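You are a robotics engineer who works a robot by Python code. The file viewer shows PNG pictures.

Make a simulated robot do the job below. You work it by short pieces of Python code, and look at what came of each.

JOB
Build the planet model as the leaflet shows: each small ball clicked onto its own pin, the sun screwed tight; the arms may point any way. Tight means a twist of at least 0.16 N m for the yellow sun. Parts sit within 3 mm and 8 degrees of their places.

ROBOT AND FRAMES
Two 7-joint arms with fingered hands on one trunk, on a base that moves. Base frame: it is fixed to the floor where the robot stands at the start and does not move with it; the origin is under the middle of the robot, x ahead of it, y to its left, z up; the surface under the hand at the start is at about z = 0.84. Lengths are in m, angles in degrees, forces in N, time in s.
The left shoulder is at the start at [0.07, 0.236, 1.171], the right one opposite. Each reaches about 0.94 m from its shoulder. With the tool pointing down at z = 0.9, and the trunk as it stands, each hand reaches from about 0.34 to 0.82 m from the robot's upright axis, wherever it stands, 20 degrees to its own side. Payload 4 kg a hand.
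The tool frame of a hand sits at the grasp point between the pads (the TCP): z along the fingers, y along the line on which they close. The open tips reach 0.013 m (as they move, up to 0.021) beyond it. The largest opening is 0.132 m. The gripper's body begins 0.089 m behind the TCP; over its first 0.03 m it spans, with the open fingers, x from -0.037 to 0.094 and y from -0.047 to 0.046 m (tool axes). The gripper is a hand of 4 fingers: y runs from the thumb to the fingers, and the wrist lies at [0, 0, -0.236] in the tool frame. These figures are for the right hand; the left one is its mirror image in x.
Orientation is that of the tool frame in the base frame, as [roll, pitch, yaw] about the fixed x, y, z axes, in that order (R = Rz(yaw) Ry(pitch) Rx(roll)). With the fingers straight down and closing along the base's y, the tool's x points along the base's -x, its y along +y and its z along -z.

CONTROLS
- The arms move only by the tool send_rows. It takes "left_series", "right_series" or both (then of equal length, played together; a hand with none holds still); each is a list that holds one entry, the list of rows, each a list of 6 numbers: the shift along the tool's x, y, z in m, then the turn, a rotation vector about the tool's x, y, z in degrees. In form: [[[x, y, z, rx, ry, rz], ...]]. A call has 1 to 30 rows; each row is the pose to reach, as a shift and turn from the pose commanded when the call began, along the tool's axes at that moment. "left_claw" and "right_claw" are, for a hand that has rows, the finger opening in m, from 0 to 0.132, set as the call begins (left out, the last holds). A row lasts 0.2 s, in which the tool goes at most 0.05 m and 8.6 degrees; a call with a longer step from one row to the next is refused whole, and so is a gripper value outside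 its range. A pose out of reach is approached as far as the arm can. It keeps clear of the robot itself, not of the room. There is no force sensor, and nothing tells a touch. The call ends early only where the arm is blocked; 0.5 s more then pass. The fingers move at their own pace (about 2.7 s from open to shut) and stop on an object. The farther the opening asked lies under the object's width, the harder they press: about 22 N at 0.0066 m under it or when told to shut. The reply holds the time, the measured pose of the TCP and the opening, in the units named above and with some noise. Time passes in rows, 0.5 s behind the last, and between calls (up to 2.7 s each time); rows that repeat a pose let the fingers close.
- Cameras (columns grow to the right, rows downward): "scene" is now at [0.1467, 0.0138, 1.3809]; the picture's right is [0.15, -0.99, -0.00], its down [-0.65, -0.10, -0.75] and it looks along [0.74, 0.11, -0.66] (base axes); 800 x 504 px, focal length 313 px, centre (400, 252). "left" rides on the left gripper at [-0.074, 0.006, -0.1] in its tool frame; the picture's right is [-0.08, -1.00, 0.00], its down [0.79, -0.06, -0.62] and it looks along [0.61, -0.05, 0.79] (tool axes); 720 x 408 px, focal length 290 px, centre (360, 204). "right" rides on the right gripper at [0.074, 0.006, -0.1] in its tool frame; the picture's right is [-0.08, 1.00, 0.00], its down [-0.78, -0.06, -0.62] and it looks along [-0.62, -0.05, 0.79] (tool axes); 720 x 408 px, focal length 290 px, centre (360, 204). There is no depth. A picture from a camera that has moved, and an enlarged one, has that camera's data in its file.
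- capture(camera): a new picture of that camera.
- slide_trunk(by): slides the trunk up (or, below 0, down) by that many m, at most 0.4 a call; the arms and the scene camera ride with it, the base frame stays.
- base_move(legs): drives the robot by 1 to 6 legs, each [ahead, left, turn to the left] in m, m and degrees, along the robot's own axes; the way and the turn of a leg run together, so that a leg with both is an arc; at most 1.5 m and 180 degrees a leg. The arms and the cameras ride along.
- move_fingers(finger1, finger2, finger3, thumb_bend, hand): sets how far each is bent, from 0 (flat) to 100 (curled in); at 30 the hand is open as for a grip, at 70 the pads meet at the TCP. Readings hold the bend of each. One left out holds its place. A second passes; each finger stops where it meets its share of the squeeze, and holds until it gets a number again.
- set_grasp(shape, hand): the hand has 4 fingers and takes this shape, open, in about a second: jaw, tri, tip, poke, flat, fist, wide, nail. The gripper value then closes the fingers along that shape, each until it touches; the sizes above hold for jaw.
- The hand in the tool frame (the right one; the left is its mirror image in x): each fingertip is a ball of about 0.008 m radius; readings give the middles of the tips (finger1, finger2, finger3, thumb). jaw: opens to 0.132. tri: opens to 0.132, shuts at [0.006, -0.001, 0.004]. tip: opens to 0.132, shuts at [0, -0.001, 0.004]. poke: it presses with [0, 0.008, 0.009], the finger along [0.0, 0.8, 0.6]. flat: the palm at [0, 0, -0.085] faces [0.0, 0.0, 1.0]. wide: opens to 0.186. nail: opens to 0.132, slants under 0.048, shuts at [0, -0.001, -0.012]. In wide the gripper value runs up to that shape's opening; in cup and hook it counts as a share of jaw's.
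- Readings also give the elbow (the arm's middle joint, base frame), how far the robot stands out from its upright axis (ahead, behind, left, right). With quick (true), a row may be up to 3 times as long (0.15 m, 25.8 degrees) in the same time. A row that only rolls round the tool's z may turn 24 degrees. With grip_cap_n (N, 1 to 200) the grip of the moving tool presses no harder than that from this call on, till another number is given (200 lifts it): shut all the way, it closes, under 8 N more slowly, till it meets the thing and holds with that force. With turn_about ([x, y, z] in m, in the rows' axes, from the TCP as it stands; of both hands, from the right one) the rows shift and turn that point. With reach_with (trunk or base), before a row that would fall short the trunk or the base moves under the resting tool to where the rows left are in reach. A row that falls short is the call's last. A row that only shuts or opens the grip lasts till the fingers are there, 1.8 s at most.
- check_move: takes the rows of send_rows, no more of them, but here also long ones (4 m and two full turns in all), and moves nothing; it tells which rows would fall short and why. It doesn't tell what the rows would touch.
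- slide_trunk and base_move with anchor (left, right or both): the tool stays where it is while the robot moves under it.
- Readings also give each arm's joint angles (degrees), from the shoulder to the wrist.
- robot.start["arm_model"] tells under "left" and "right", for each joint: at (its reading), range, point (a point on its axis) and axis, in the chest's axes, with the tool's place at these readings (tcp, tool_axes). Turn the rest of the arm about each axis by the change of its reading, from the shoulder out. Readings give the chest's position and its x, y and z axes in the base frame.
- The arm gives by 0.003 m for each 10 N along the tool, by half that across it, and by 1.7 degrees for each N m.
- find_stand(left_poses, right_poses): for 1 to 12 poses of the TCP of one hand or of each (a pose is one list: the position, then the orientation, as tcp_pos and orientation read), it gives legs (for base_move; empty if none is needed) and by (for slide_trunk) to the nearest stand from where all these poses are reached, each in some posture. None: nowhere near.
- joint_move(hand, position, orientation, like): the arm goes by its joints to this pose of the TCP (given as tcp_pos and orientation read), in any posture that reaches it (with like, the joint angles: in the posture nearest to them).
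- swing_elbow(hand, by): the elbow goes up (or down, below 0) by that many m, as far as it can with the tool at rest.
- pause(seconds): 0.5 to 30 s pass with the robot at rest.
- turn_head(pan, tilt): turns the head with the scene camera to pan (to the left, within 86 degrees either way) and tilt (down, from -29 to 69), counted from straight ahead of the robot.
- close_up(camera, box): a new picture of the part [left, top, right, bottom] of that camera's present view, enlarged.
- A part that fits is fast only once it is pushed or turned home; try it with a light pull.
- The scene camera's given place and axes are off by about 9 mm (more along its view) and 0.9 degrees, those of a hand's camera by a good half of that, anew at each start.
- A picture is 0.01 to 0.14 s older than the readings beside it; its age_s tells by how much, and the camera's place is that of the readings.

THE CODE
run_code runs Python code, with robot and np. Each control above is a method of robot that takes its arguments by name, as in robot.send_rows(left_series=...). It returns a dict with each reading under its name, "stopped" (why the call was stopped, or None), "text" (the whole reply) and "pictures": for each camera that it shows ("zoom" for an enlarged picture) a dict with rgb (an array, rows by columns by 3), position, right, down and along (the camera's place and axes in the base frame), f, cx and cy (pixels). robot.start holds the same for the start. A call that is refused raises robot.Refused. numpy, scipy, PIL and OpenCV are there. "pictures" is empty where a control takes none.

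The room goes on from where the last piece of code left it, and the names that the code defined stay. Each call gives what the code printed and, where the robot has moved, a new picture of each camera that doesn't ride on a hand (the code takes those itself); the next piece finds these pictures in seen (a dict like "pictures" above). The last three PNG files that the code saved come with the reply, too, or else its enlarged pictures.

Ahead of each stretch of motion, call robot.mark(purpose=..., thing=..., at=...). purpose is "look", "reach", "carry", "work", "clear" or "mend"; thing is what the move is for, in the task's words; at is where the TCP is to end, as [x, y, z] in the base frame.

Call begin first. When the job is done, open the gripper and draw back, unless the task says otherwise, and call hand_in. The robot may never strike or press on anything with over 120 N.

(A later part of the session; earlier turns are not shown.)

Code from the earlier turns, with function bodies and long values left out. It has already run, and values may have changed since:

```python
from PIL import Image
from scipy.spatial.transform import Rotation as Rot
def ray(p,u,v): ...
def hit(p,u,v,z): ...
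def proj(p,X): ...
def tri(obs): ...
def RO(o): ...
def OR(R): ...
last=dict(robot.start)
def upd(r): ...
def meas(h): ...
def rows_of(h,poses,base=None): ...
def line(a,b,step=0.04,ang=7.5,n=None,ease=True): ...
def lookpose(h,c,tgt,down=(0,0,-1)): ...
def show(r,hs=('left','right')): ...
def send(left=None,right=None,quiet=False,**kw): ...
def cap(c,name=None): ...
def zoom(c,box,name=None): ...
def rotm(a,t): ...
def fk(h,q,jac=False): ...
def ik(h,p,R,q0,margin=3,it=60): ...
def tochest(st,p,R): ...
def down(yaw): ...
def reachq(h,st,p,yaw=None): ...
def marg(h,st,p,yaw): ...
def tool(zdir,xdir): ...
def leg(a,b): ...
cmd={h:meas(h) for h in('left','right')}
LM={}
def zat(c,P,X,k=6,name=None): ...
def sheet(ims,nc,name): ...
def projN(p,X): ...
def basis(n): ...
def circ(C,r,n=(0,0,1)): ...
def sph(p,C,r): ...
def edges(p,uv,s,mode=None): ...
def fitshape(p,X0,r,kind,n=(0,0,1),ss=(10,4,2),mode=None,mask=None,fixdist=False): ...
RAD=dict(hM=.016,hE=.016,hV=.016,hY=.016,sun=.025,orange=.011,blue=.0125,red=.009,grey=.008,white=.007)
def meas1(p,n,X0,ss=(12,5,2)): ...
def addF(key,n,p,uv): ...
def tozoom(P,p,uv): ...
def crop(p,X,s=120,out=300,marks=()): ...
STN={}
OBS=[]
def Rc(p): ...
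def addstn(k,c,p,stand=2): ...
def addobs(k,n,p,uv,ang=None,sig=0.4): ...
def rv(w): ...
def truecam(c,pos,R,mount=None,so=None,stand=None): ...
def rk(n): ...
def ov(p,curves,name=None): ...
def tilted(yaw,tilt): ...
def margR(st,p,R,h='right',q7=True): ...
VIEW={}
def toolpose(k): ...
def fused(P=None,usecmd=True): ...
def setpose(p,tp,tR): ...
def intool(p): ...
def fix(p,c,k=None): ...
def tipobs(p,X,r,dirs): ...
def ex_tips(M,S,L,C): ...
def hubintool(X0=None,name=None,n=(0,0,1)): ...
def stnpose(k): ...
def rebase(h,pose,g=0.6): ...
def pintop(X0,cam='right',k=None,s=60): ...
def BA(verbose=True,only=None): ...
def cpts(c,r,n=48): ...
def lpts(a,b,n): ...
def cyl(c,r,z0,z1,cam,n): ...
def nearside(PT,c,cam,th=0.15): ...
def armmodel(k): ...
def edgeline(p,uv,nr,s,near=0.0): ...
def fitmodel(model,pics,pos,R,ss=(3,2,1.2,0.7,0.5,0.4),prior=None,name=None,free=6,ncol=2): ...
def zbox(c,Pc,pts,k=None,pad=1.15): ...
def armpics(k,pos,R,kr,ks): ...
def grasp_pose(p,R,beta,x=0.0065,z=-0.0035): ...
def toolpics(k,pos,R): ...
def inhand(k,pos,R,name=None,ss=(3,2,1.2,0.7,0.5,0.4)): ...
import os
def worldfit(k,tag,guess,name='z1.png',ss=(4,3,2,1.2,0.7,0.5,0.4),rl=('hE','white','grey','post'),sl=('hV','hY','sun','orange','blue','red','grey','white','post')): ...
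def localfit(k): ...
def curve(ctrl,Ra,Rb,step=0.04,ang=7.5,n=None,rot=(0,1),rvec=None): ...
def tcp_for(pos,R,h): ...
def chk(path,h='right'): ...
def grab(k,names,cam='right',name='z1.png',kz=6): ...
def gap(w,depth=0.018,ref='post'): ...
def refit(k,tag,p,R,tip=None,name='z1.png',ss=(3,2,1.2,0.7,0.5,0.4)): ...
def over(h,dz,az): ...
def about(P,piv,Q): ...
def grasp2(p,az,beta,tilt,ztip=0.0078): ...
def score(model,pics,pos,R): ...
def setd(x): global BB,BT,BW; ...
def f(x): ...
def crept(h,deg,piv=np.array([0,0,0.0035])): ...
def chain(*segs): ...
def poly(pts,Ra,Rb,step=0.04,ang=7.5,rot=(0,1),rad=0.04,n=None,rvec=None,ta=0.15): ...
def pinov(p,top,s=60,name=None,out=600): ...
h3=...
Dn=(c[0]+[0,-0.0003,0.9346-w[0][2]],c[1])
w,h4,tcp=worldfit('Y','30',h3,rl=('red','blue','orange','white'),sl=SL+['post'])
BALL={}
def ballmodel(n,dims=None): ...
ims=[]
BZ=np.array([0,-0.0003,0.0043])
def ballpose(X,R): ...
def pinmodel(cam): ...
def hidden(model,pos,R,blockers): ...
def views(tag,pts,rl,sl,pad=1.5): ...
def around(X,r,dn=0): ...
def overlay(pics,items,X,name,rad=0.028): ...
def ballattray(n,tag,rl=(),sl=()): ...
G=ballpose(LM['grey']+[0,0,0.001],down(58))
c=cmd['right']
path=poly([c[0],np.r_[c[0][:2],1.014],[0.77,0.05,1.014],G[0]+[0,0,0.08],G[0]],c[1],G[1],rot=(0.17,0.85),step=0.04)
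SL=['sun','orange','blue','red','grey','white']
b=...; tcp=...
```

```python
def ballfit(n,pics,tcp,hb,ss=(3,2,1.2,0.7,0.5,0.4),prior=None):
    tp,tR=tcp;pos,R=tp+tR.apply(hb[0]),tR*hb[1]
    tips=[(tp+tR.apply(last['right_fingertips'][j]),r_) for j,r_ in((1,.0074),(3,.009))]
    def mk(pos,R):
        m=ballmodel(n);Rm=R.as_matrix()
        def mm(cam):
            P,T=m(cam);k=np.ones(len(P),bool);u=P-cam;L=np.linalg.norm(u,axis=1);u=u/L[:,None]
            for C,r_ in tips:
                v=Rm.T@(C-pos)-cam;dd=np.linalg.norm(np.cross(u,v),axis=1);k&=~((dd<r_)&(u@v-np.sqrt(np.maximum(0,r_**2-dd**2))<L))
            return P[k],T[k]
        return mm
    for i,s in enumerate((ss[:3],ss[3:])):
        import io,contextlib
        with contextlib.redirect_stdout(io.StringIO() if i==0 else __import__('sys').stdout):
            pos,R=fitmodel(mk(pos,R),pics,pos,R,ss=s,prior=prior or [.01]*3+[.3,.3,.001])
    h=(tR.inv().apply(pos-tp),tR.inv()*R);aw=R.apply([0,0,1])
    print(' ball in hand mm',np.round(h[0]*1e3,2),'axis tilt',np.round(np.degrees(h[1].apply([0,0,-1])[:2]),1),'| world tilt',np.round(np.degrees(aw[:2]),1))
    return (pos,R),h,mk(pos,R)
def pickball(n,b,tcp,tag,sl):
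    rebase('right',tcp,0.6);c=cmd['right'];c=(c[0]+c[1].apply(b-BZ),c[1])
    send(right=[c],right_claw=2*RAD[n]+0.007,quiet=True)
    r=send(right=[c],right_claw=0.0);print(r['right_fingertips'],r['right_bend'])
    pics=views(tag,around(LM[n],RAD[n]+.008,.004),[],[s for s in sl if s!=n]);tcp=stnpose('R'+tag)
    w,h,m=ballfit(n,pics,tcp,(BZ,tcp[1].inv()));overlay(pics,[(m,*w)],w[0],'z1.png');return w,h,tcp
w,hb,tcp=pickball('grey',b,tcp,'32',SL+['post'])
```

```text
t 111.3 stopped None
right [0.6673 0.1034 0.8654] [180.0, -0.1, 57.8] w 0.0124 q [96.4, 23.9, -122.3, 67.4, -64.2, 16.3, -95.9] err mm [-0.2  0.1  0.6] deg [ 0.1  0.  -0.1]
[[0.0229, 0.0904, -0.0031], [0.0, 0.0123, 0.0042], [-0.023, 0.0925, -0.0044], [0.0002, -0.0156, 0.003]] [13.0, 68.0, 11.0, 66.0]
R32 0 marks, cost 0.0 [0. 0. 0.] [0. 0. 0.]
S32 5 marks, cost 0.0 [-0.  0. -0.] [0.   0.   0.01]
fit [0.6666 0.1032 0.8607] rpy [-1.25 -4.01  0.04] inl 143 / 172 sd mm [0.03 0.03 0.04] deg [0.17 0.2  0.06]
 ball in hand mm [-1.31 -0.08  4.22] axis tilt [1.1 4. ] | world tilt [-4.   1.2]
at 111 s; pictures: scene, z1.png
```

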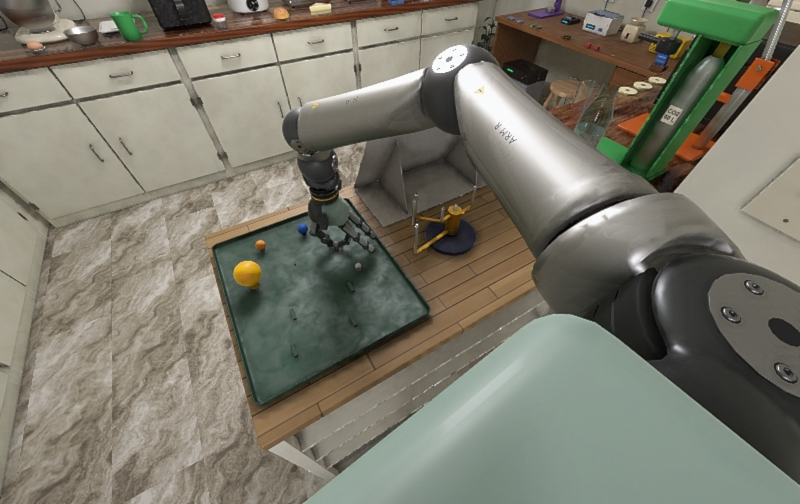

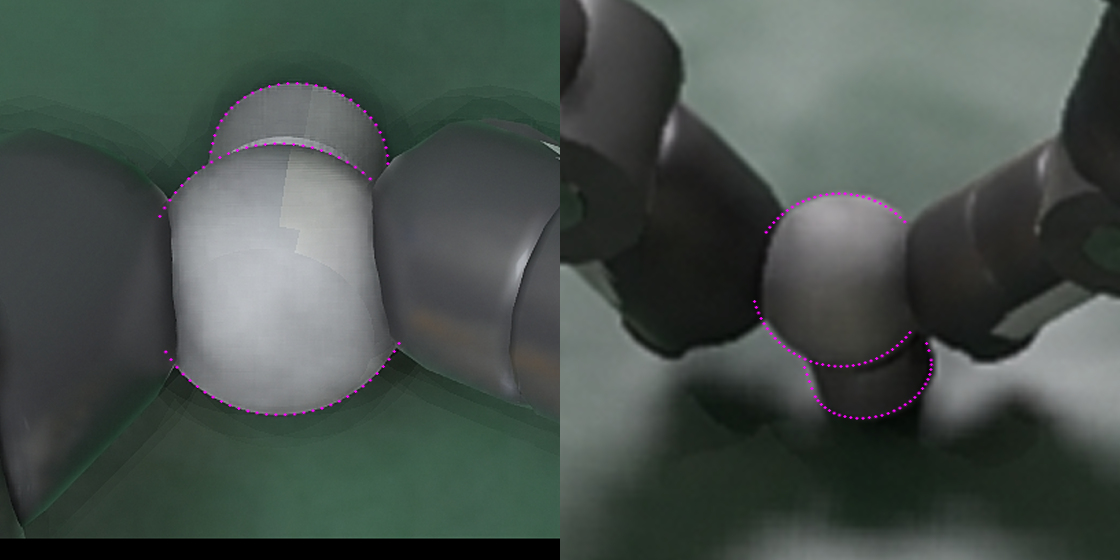

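```python
PINS=dict(grey=np.array([0.9063,-0.0077,0.9644]))
def depth(n): return BALL[n][2]+0.00045
def ballover(n,hb,dz,yaw,axis=(0,0,1)):
    """TCP pose that puts the collar's mouth dz over the pin's shoulder"""
    ax=np.array(axis,float)/np.linalg.norm(axis);R0_=down(yaw) if np.isscalar(yaw) else yaw;a=(R0_*hb[1]).apply([0,0,1]);v=np.cross(a,ax)
    Rt=Rot.from_rotvec(v/max(1e-9,np.linalg.norm(v))*np.arcsin(min(1,np.linalg.norm(v))))*R0_
    return PINS[n]+ax*(dz+depth(n))-Rt.apply(hb[0]),Rt
def pinball(n,tag,hb,rl,sl,ss=(4,3,2,1.2,0.7,0.5,0.4),pinss=(4,3,2,1.2,0.7,0.5,0.4)):
    tp,tR=meas('right');X=tp+tR.apply(hb[0])
    pics=views(tag,around(X,RAD[n]+.004)+around(PINS[n],.006,.016),rl,sl,1.15);tcp=stnpose('R'+tag)
    w,h,m=ballfit(n,pics,tcp,hb,ss=ss);mouth=w[0]+w[1].apply([0,0,-depth(n)])
    bl=[(w[0],RAD[n]+.0003)]+[(w[0]+w[1].apply([0,0,-depth(n)+d]),.0063) for d in(.003,.006)]+[(mouth+[.004*np.cos(a),.004*np.sin(a),.001],.0025) for a in np.arange(0,6.28,.6)]
    pos,R=PINS[n],RO([0,0,0])
    pos,R=fitmodel(hidden(pinmodel,pos,R,bl),pics,pos,R,ss=pinss,prior=[.005,.005,.003,.03,.03,.001]);PINS[n]=pos
    overlay(pics,[(m,*w),(hidden(pinmodel,pos,R,bl),pos,R)],(w[0]+pos)/2,'z1.png',rad=0.03)
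    print(' mouth minus shoulder mm',np.round((mouth-pos)*1e3,2),' pin tilt',np.round(np.degrees(R.apply([0,0,1])[:2]),1),' seen-cmd mm',np.round((tcp[0]-cmd['right'][0])*1e3,1))
    return w,h,tcp,mouth-pos,R.apply([0,0,1]),pics
rebase('right',tcp,0.6);c=cmd['right']
Hv=ballover('grey',hb,0.011,52);print(Hv[0],OR(Hv[1]))
robot.mark(purpose='carry',thing='grey ball',at=list(map(float,ballover('grey',hb,0,52)[0])))
path=poly([c[0],c[0]+[0,0,0.07],[0.78,0.04,1.022],np.r_[Hv[0][:2],1.022],Hv[0]],c[1],Hv[1],rot=(0.15,0.9),rad=0.04,step=0.038)
SL=['sun','orange','blue','red','white','post']
if chk(path):
    r=send(right=path);print(r['right_fingertips'])
    w,hb,tcp,g,ax,pics=pinball('grey','33',hb,['white','red','blue','orange'],SL)
```

```text
[ 0.9075 -0.0068  0.9942] [-175.9923    1.0872   52.038 ]
12 rows: every row is in reach
t 114.9 stopped None
right [ 0.9092 -0.0073  0.9941] [-176.1, 1.3, 52.1] w 0.0124 q [121.8, 66.8, -125.8, 94.6, -79.7, 14.0, -110.6] err mm [ 1.7 -0.5 -0.1] deg [-0.2  0.   0.1]
[[0.0225, 0.0759, 0.004], [0.0, 0.0123, 0.0042], [-0.0229, 0.0773, 0.0039], [0.0002, -0.0156, 0.003]]
R33 2 marks, cost 1.1 [-0.1  0.1  0.1] [0.11 0.02 0.04]
S33 6 marks, cost 2.4 [-0.1 -0.2  0.2] [0.03 0.03 0.03]
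fit [ 0.9082 -0.0067  0.9895] rpy [-1.16 -0.16 -5.57] inl 165 / 175 sd mm [0.03 0.02 0.03] deg [0.17 0.19 0.06]
 ball in hand mm [-1.34 -0.06  4.37] axis tilt [0.3 4.7] | world tilt [-0.   1.2]
fit [ 0.9055 -0.0072  0.9635] rpy [-0.16 -0.7   0.  ] inl 128 / 147 sd mm [0.03 0.03 0.06] deg [0.38 0.46 0.06]
 mouth minus shoulder mm [ 2.72  0.24 11.39]  pin tilt [-0.7  0.2]  seen-cmd mm [ 1.9  1.  -0.4]
at 115 s; pictures: scene, z1.png
```

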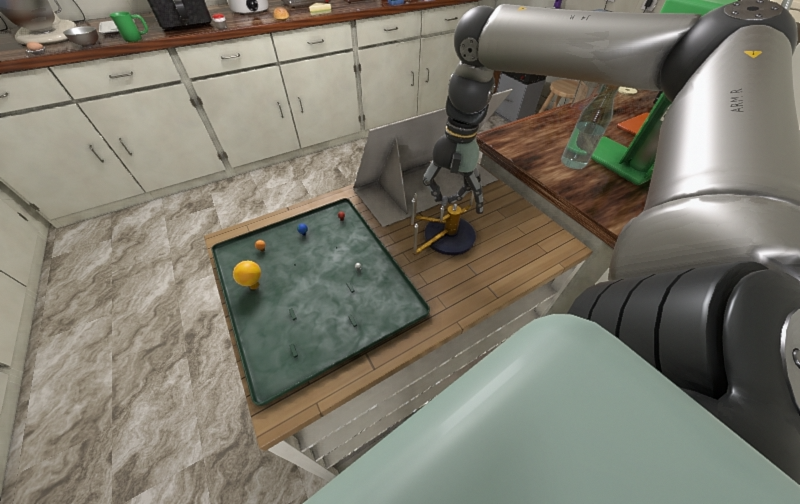

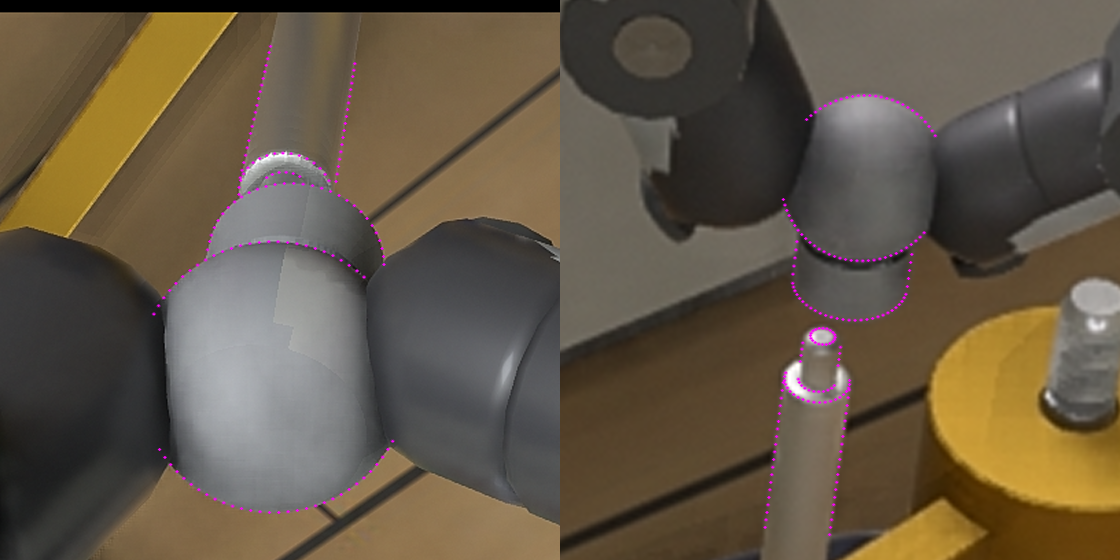

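```python
def shift(g,dzs,ax=None):
    c=cmd['right'];ax=np.array([0,0,1.]) if ax is None else ax
    return [(c[0]-g+ax*d,c[1]) for d in dzs]
r=send(right=shift(g,[0.009,0.007,0.005,0.003]))
w,hb,tcp,g,ax,pics=pinball('grey','34',hb,['white','red','blue','orange'],SL,ss=(2,1.5,1,0.7,0.5,0.4),pinss=(1.5,1,0.7,0.5,0.4))
```

```text
t 116.0 stopped None
right [ 0.906  -0.0074  0.9859] [-176.1, 1.3, 52.1] w 0.0124 q [120.9, 66.7, -125.7, 95.1, -78.6, 13.5, -109.8] err mm [ 1.3 -0.3  0.1] deg [-0.2  0.   0.1]
R34 2 marks, cost 0.8 [-0.2 -0.   0.2] [0.05 0.03 0.06]
S34 6 marks, cost 2.7 [-0.1 -0.1  0.2] [0.03 0.03 0.04]
fit [ 0.9047 -0.007   0.982 ] rpy [-0.92 -0.4  -5.54] inl 163 / 173 sd mm [0.03 0.02 0.03] deg [0.17 0.19 0.06]
 ball in hand mm [-1.38 -0.08  4.4 ] axis tilt [0.7 4.8] | world tilt [-0.3  1. ]
fit [ 0.9052 -0.0072  0.9632] rpy [-0.37 -0.56  0.  ] inl 83 / 93 sd mm [0.05 0.05 0.08] deg [0.43 0.51 0.06]
 mouth minus shoulder mm [-0.4  -0.06  4.13]  pin tilt [-0.6  0.4]  seen-cmd mm [1.2 1.  0.5]
at 116 s; pictures: scene, z1.png
```

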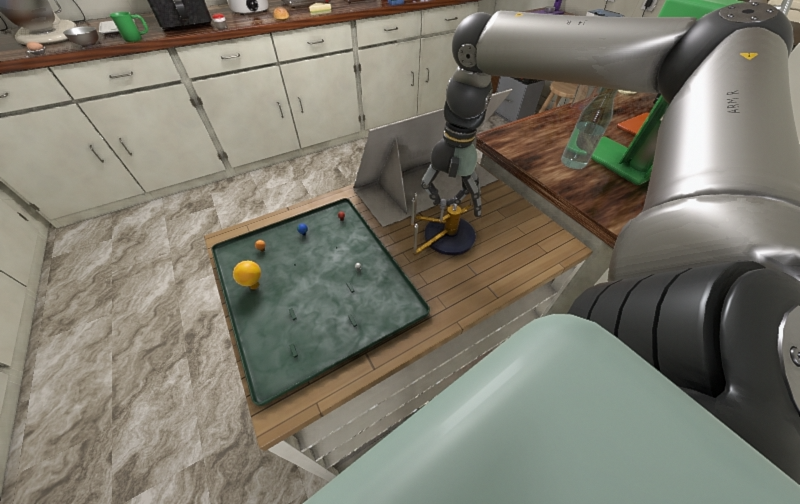

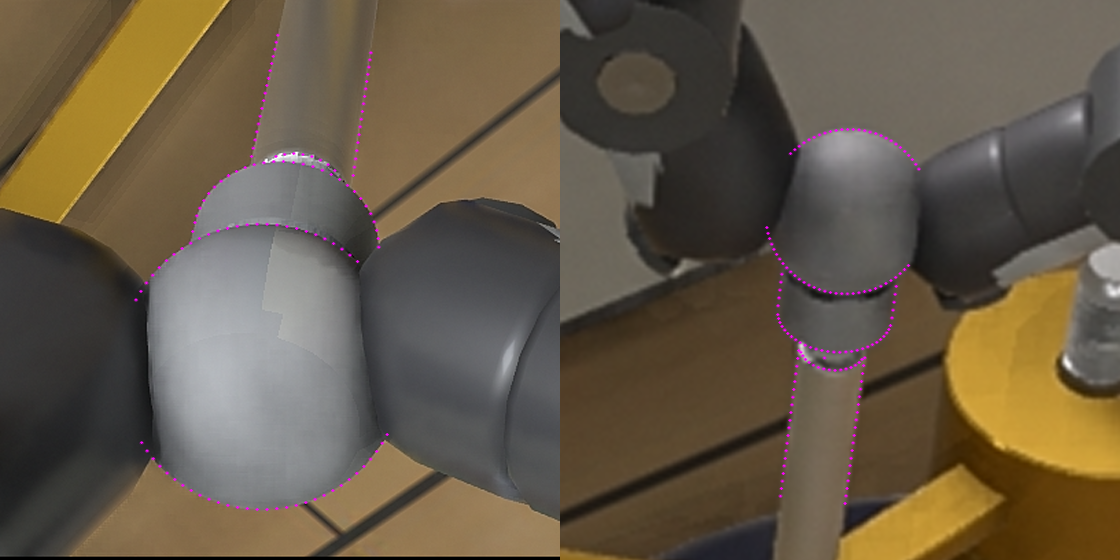

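```python
robot.mark(purpose='work',thing='grey ball',at=list(map(float,cmd['right'][0]-[0,0,0.004])))
pin0=PINS['grey'].copy()
r=send(right=shift(g*[0.5,0.5,1],[0.002,0.0,-0.0025]))
def seatcheck(n,tag,hb,rl,sl):
    tp,tR=meas('right');X=tp+tR.apply(hb[0])
    pics=views(tag,around(X,RAD[n]+.004)+around(PINS[n],.006,.016),rl,sl,1.15);tcp=stnpose('R'+tag)
    w,h,m=ballfit(n,pics,tcp,hb,ss=(2.5,1.5,1,0.7,0.5,0.4));mouth=w[0]+w[1].apply([0,0,-depth(n)])
    overlay(pics,[(m,*w)],w[0]-[0,0,.008],'z1.png',rad=0.03)
    print(' mouth minus earlier shoulder mm',np.round((mouth-PINS[n])*1e3,2),' seen-cmd mm',np.round((tcp[0]-cmd['right'][0])*1e3,1));return w,h,tcp
w,hb,tcp=seatcheck('grey','35',hb,['white','red','blue','orange'],SL)
zat('scene',fix(VIEW['S35']['full'],'scene','S35'),LM['post']+[-0.02,0.0,-0.02],6,'z2.png');
```

```text
t 117.0 stopped None
right [ 0.9048 -0.0057  0.9806] [-176.0, 1.2, 52.3] w 0.0123 q [120.0, 66.6, -125.7, 94.9, -77.8, 13.2, -109.8] err mm [-0.1  1.3  1.4] deg [-0.1  0.1  0.3]
R35 1 marks, cost 1.1 [-0.1 -0.4  0.2] [-0.02  0.05  0.05]
S35 5 marks, cost 0.5 [-0.   0.1  0. ] [0.03 0.   0.07]
fit [ 0.9039 -0.0061  0.9769] rpy [-0.43 -1.64 -5.41] inl 166 / 171 sd mm [0.03 0.02 0.03] deg [0.17 0.2  0.06]
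 ball in hand mm [-1.24 -0.03  3.75] axis tilt [1.7 5.6] | world tilt [-1.6  0.6]
 mouth minus earlier shoulder mm [-0.88  0.9  -0.93]  seen-cmd mm [0.  1.8 1.4]
at 117 s; pictures: scene, z1.png, z2.png
```

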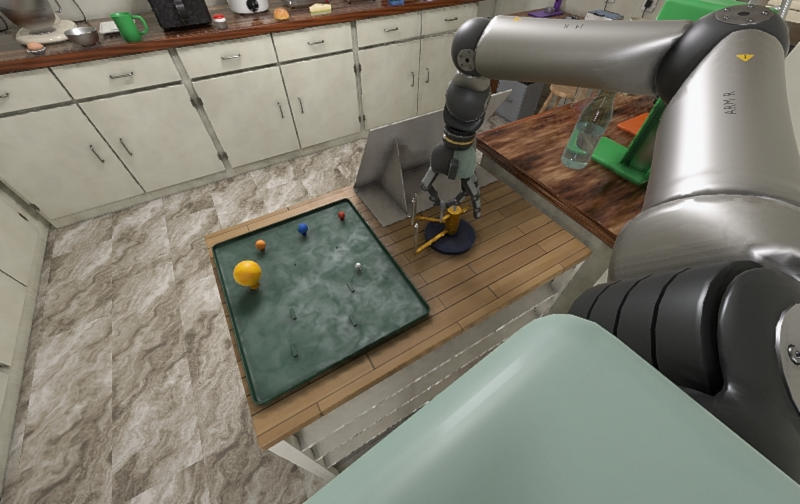

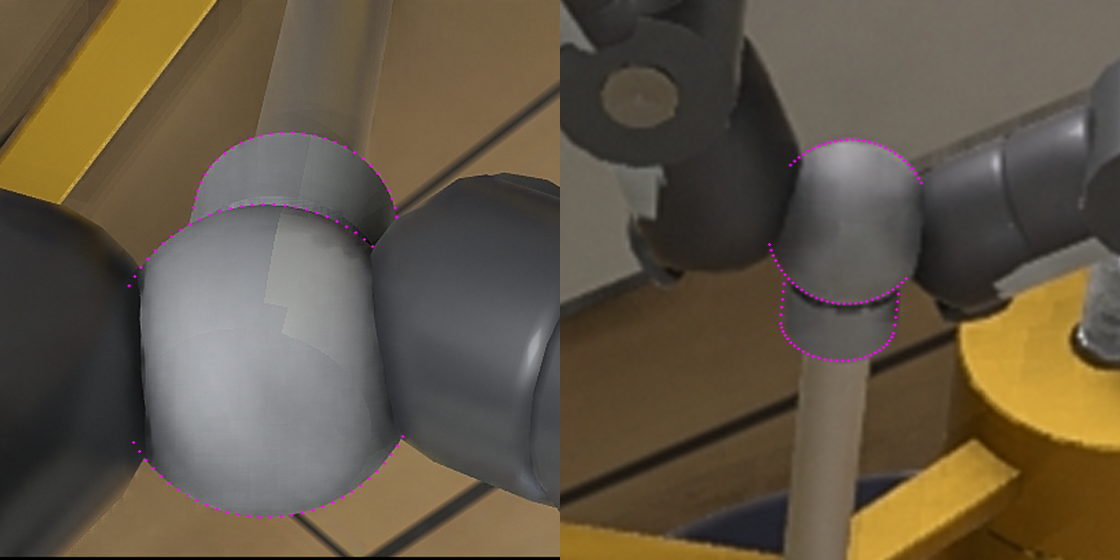

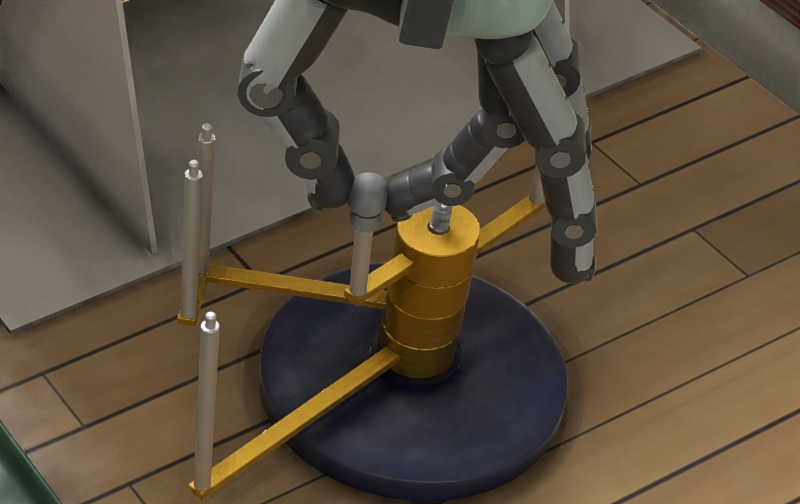

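```python
def armpose(k,tag,pos,R,name='z2.png',ss=(3,2,1.2,0.7,0.5,0.4)):
    pics=armpics(k,pos,R,'R'+tag,'S'+tag);return fitmodel(armmodel(k),pics,pos,R,ss=ss,name=name)
wY0=armpose('Y','35',np.array([0.950,0.0005,0.9346]),RO([0,1.5,188.5]),name=None)
c=cmd['right'];r=send(right=[(c[0]+[0,0,0.003],c[1]),(c[0]+[0,0,0.0058],c[1])])
w2,hb2,tcp=seatcheck('grey','36',hb,['white','red','blue','orange'],SL)
wY1=armpose('Y','36',*wY0)
for wy,wb in((wY0,w),(wY1,w2)):print('ball centre in the arm frame mm',np.round(wy[1].inv().apply(wb[0]-wy[0])*1e3,2))
```

```text
fit [0.9497 0.0011 0.9348] rpy [  -0.65    1.66 -170.43] inl 228 / 292 sd mm [0.02 0.02 0.04] deg [0.09 0.1  0.06]
t 117.9 stopped None
right [ 0.9069 -0.0057  0.9841] [-176.1, 1.3, 52.2] w 0.0124 q [121.3, 66.6, -126.9, 95.1, -77.8, 13.6, -109.8] err mm [ 2.   1.3 -0.9] deg [-0.2  0.   0.2]
R36 1 marks, cost 0.0 [-0.  -0.1  0. ] [-0.    0.01  0.01]
S36 5 marks, cost 0.4 [-0.   0.1  0. ] [0.02 0.01 0.06]
fit [ 0.9059 -0.0062  0.9796] rpy [-1.05  0.01 -5.49] inl 171 / 181 sd mm [0.03 0.02 0.03] deg [0.17 0.19 0.06]
 ball in hand mm [-1.49 -0.11  4.72] axis tilt [0.4 4.5] | world tilt [0.1 1. ]
 mouth minus earlier shoulder mm [0.65 0.68 1.72]  seen-cmd mm [ 2.3  1.8 -0.7]
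fit [0.9499 0.0009 0.9355] rpy [   0.25    1.31 -169.76] inl 269 / 325 sd mm [0.01 0.02 0.04] deg [0.08 0.08 0.05]
ball centre in the arm frame mm [45.09 -0.93 43.47]
ball centre in the arm frame mm [43.53 -0.66 45.03]
at 118 s; pictures: scene, z1.png, z2.png
```

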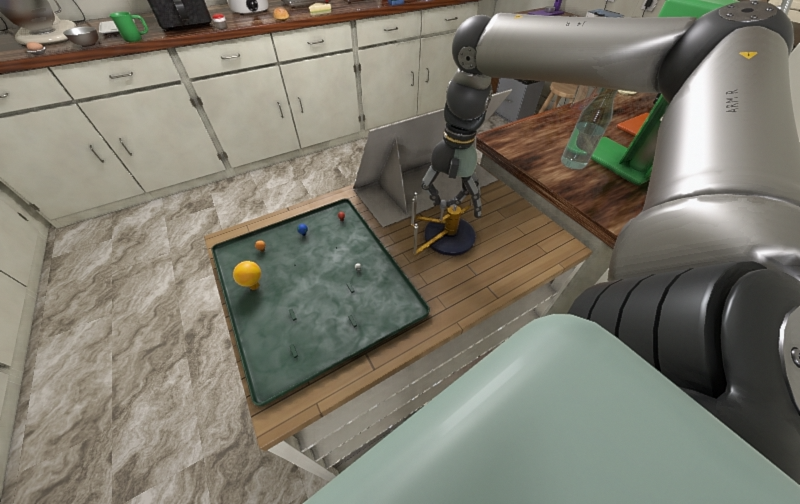

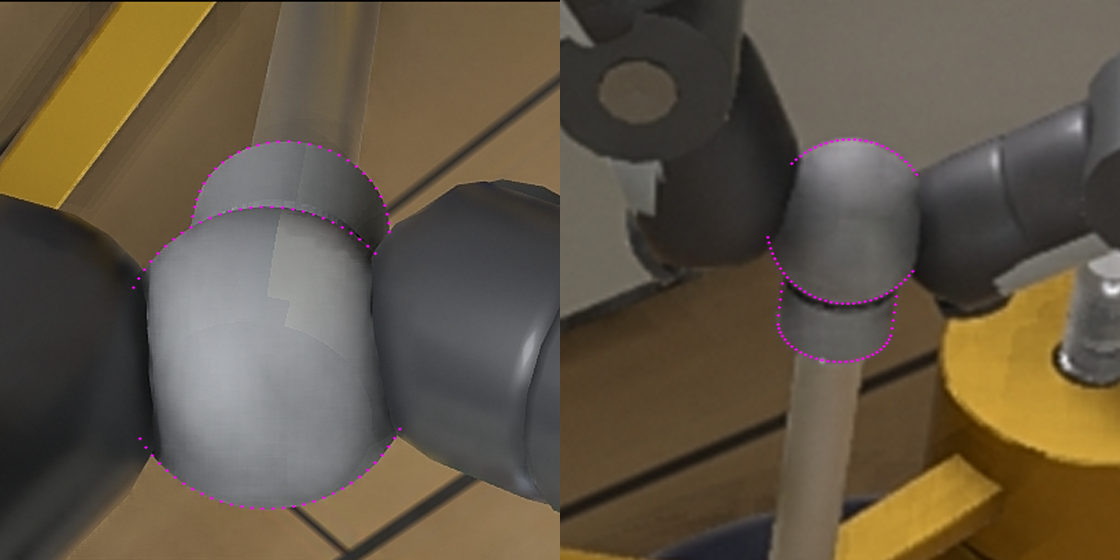

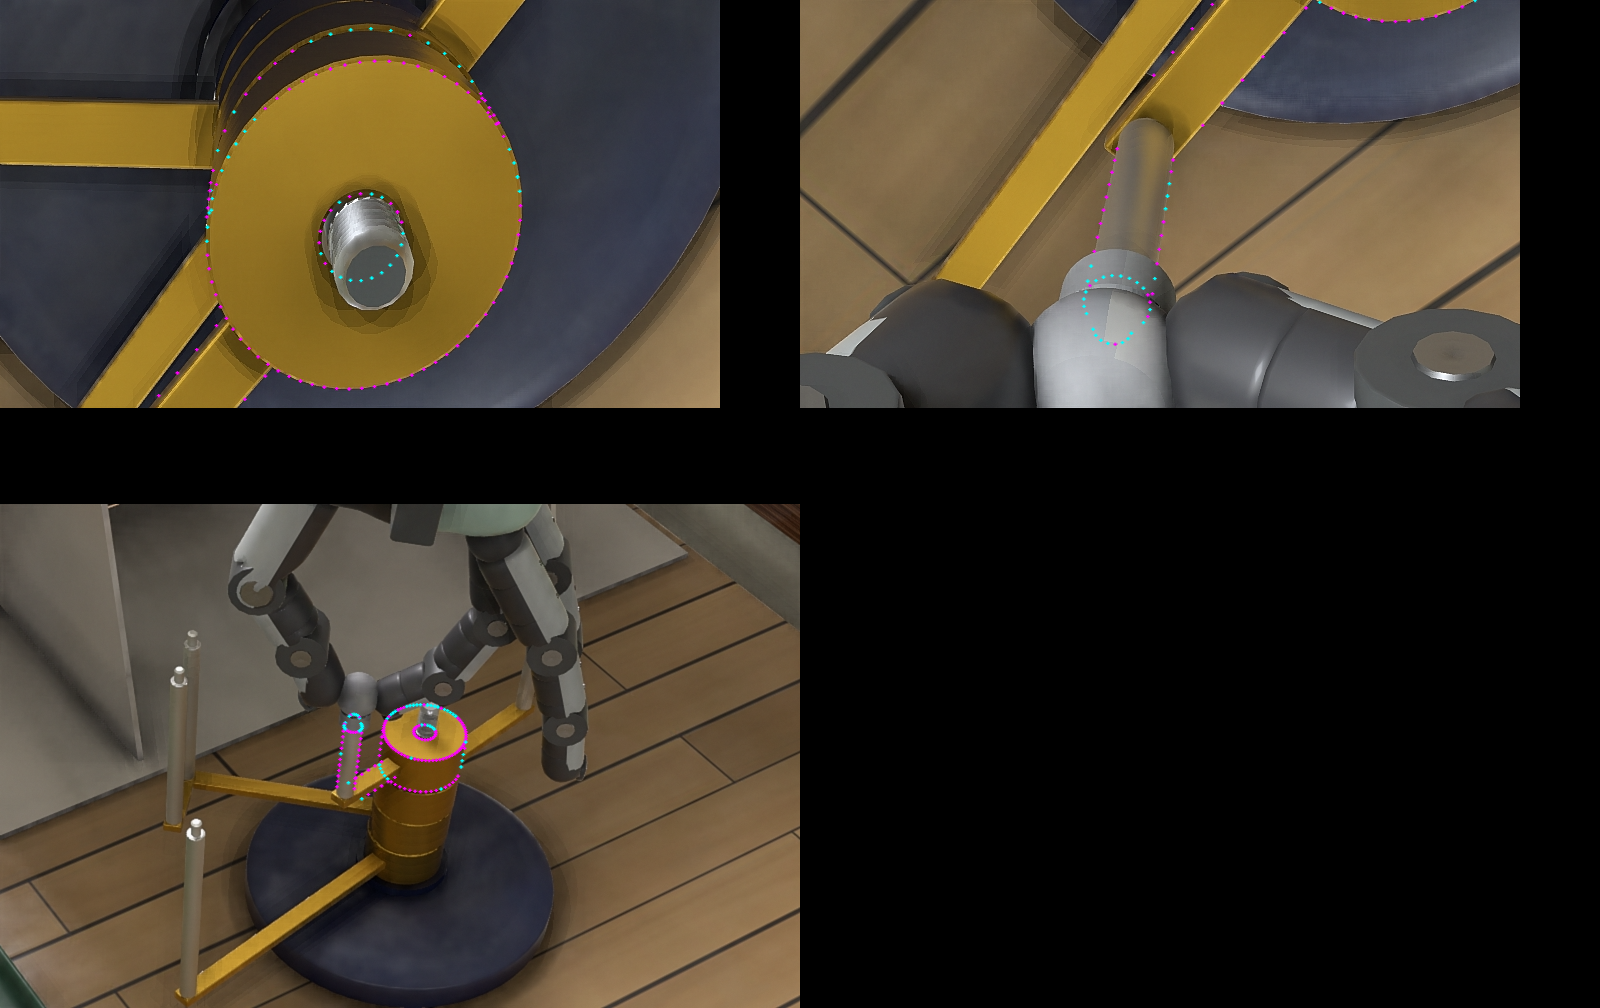

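```python
fs=sorted(os.listdir('pics'),key=lambda s:int(s.split('_')[0]) if s.split('_')[0].isdigit() else -1);print(len(fs),fs[-6:])
ZL=[]
_zoom=zoom
def zoom(c,box,name=None):
    p=_zoom(c,box,name);p['t']=last['t'];p['cam']=c;ZL.append(p);del ZL[:-400];return p
a=fix(zat('scene',fix(VIEW['S36']['full'],'scene','S36'),LM['post']+[-0.02,0.0,-0.02],6,'z2.png'),'scene','S36')
Image.fromarray(crop(a,np.array([0.906,-0.006,0.955]),85,800)).save('z1.png')
```

```text
1408 ['789_zoom.png', '789_zoom.json', '790_zoom.json', '790_zoom.png', '791_scene.png', '791_scene.json']
at 118 s; pictures: z2.png, z1.png
```

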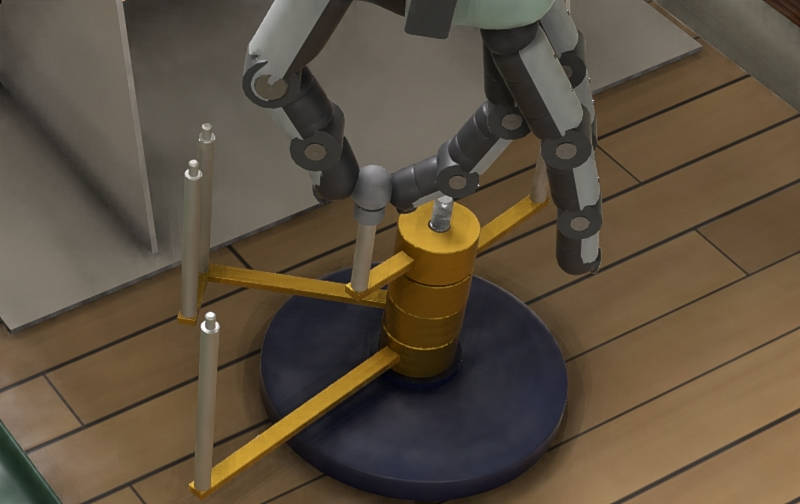

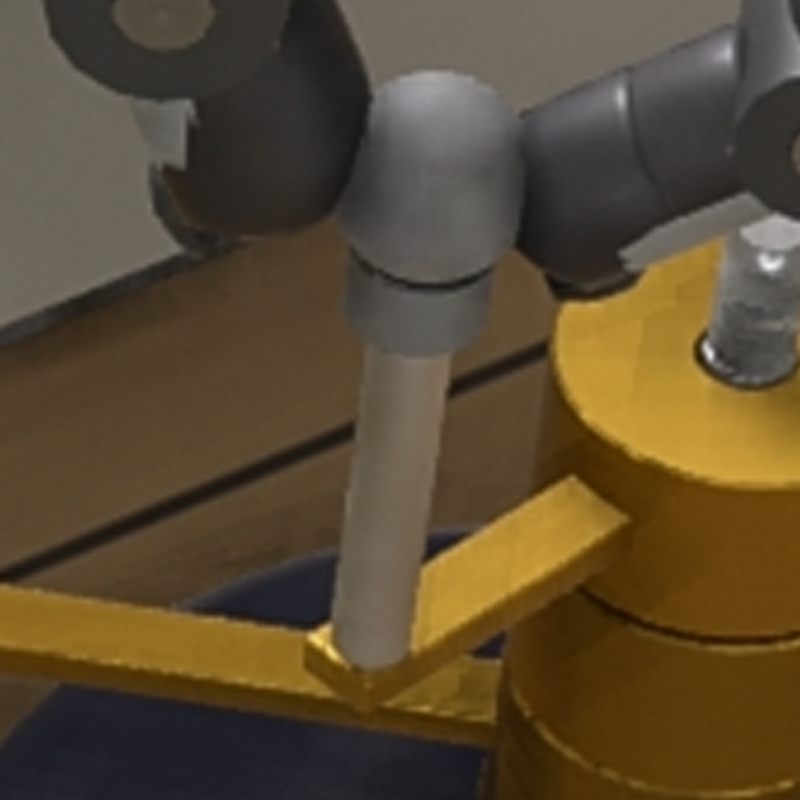

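```python
c=cmd['right'];r=send(right=[(c[0]+[0,0,0.0025],c[1])])
w3,hb3,tcp=seatcheck('grey','37',hb,['white','red','blue','orange'],SL)
b=fix(zat('scene',fix(VIEW['S37']['full'],'scene','S37'),LM['post']+[-0.02,0.0,-0.02],6),'scene','S37')
sheet([crop(p,np.array([0.912,-0.006,0.955]),85,700) for p in(a,b)],2,'z2.png')
```

```text
t 118.3 stopped None
right [ 0.9061 -0.0065  0.9871] [-176.1, 1.3, 52.2] w 0.0124 q [121.5, 66.5, -126.7, 95.2, -78.1, 13.7, -109.7] err mm [ 1.2  0.5 -0.4] deg [-0.2  0.   0.2]
R37 2 marks, cost 0.5 [-0.1  0.1 -0.1] [ 0.04 -0.    0.02]
S37 6 marks, cost 2.2 [-0.1 -0.2  0.2] [0.03 0.03 0.03]
fit [ 0.9052 -0.0064  0.9818] rpy [-0.66 -0.55 -5.51] inl 167 / 177 sd mm [0.03 0.02 0.03] deg [0.17 0.2  0.06]
 ball in hand mm [-1.67 -0.02  5.05] axis tilt [1.  4.7] | world tilt [-0.5  0.7]
 mouth minus earlier shoulder mm [0.06 0.63 3.99]  seen-cmd mm [ 1.6  1.9 -0.6]
at 118 s; pictures: scene, z1.png, z2.png
```

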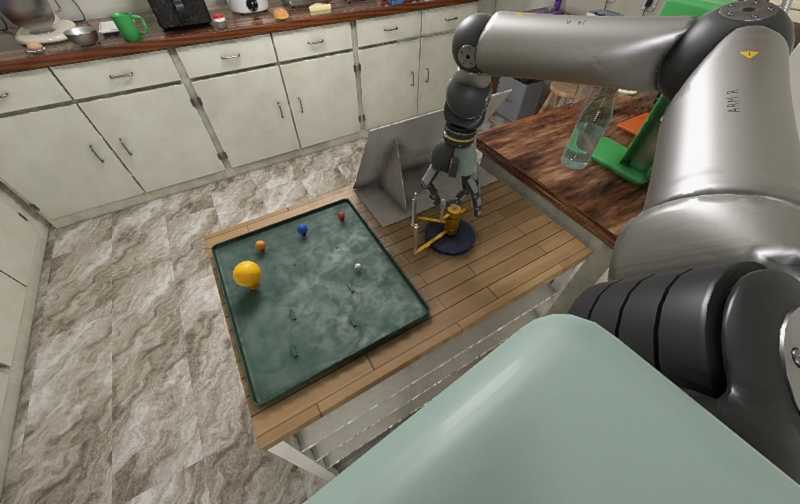

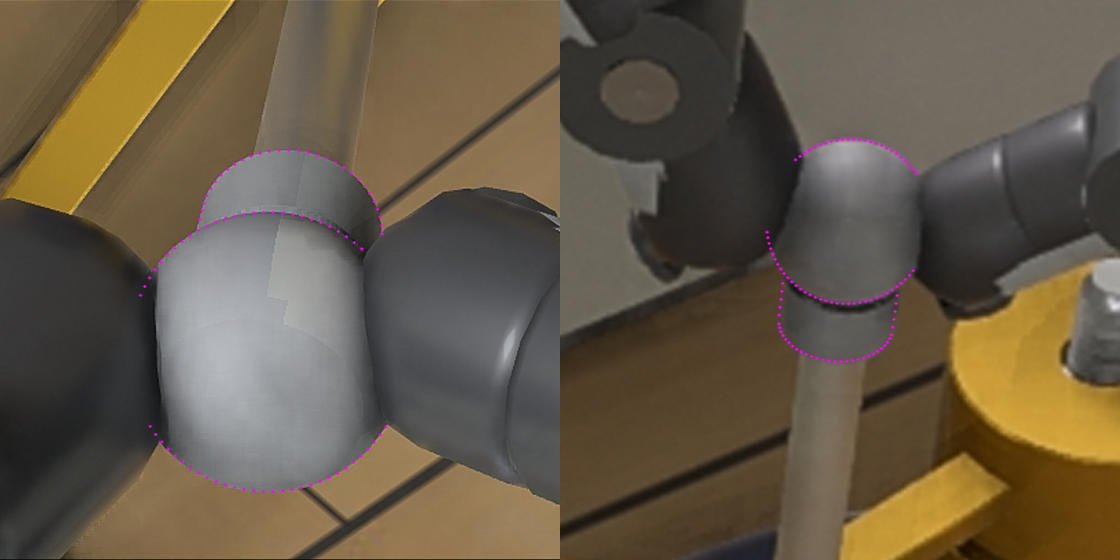

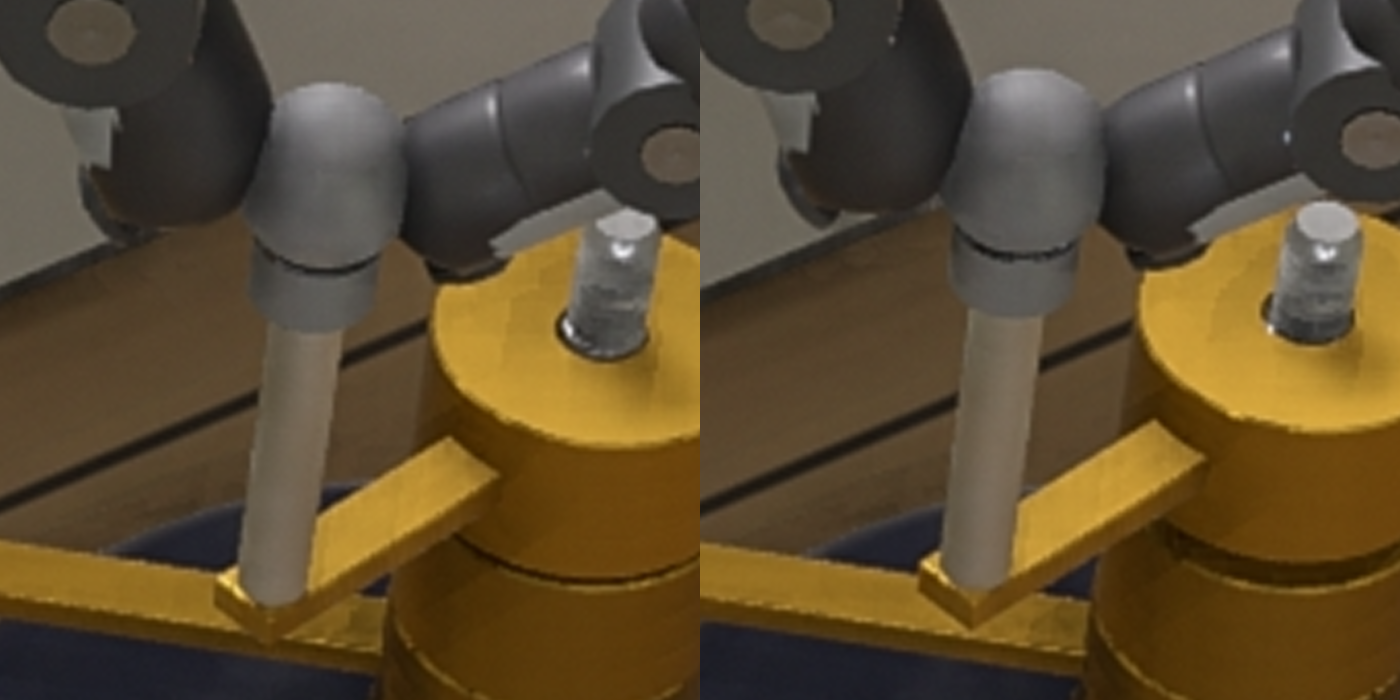

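```python
c=cmd['right'];lat=np.array([-0.0004,0,0])
r=send(right=[(c[0]+lat+[0,0,-d],c[1]) for d in(0.005,0.009,0.0115)])
w4,hb4,tcp=seatcheck('grey','38',hb,['white','red','blue','orange'],SL)
d=fix(zat('scene',fix(VIEW['S38']['full'],'scene','S38'),LM['post']+[-0.02,0.0,-0.02],6,'z3.png'),'scene','S38')
sheet([crop(p,np.array([0.912,-0.006,0.955]),85,700) for p in(a,d)],2,'z2.png')
```

```text
t 119.1 stopped None
right [ 0.9055 -0.0072  0.9814] [-175.9, 1.2, 52.2] w 0.0129 q [120.5, 66.5, -126.7, 95.1, -77.2, 13.3, -109.6] err mm [ 1.  -0.2  5.4] deg [-0.   0.1  0.2]
R38 1 marks, cost 0.6 [-0.2  0.1  0.2] [ 0.01  0.06 -0.01]
S38 6 marks, cost 6.4 [-0.1 -0.1  0.5] [ 0.01 -0.02  0.08]
fit [ 0.9046 -0.0071  0.9771] rpy [-0.11 -2.27 -5.59] inl 141 / 175 sd mm [0.03 0.03 0.03] deg [0.17 0.21 0.06]
 ball in hand mm [-1.74 -0.01  4.18] axis tilt [2.3 6. ] | world tilt [-2.2  0.3]
 mouth minus earlier shoulder mm [-0.06  0.02 -0.76]  seen-cmd mm [1.4 1.2 5.2]
at 119 s; pictures: scene, z1.png, z3.png, z2.png
```

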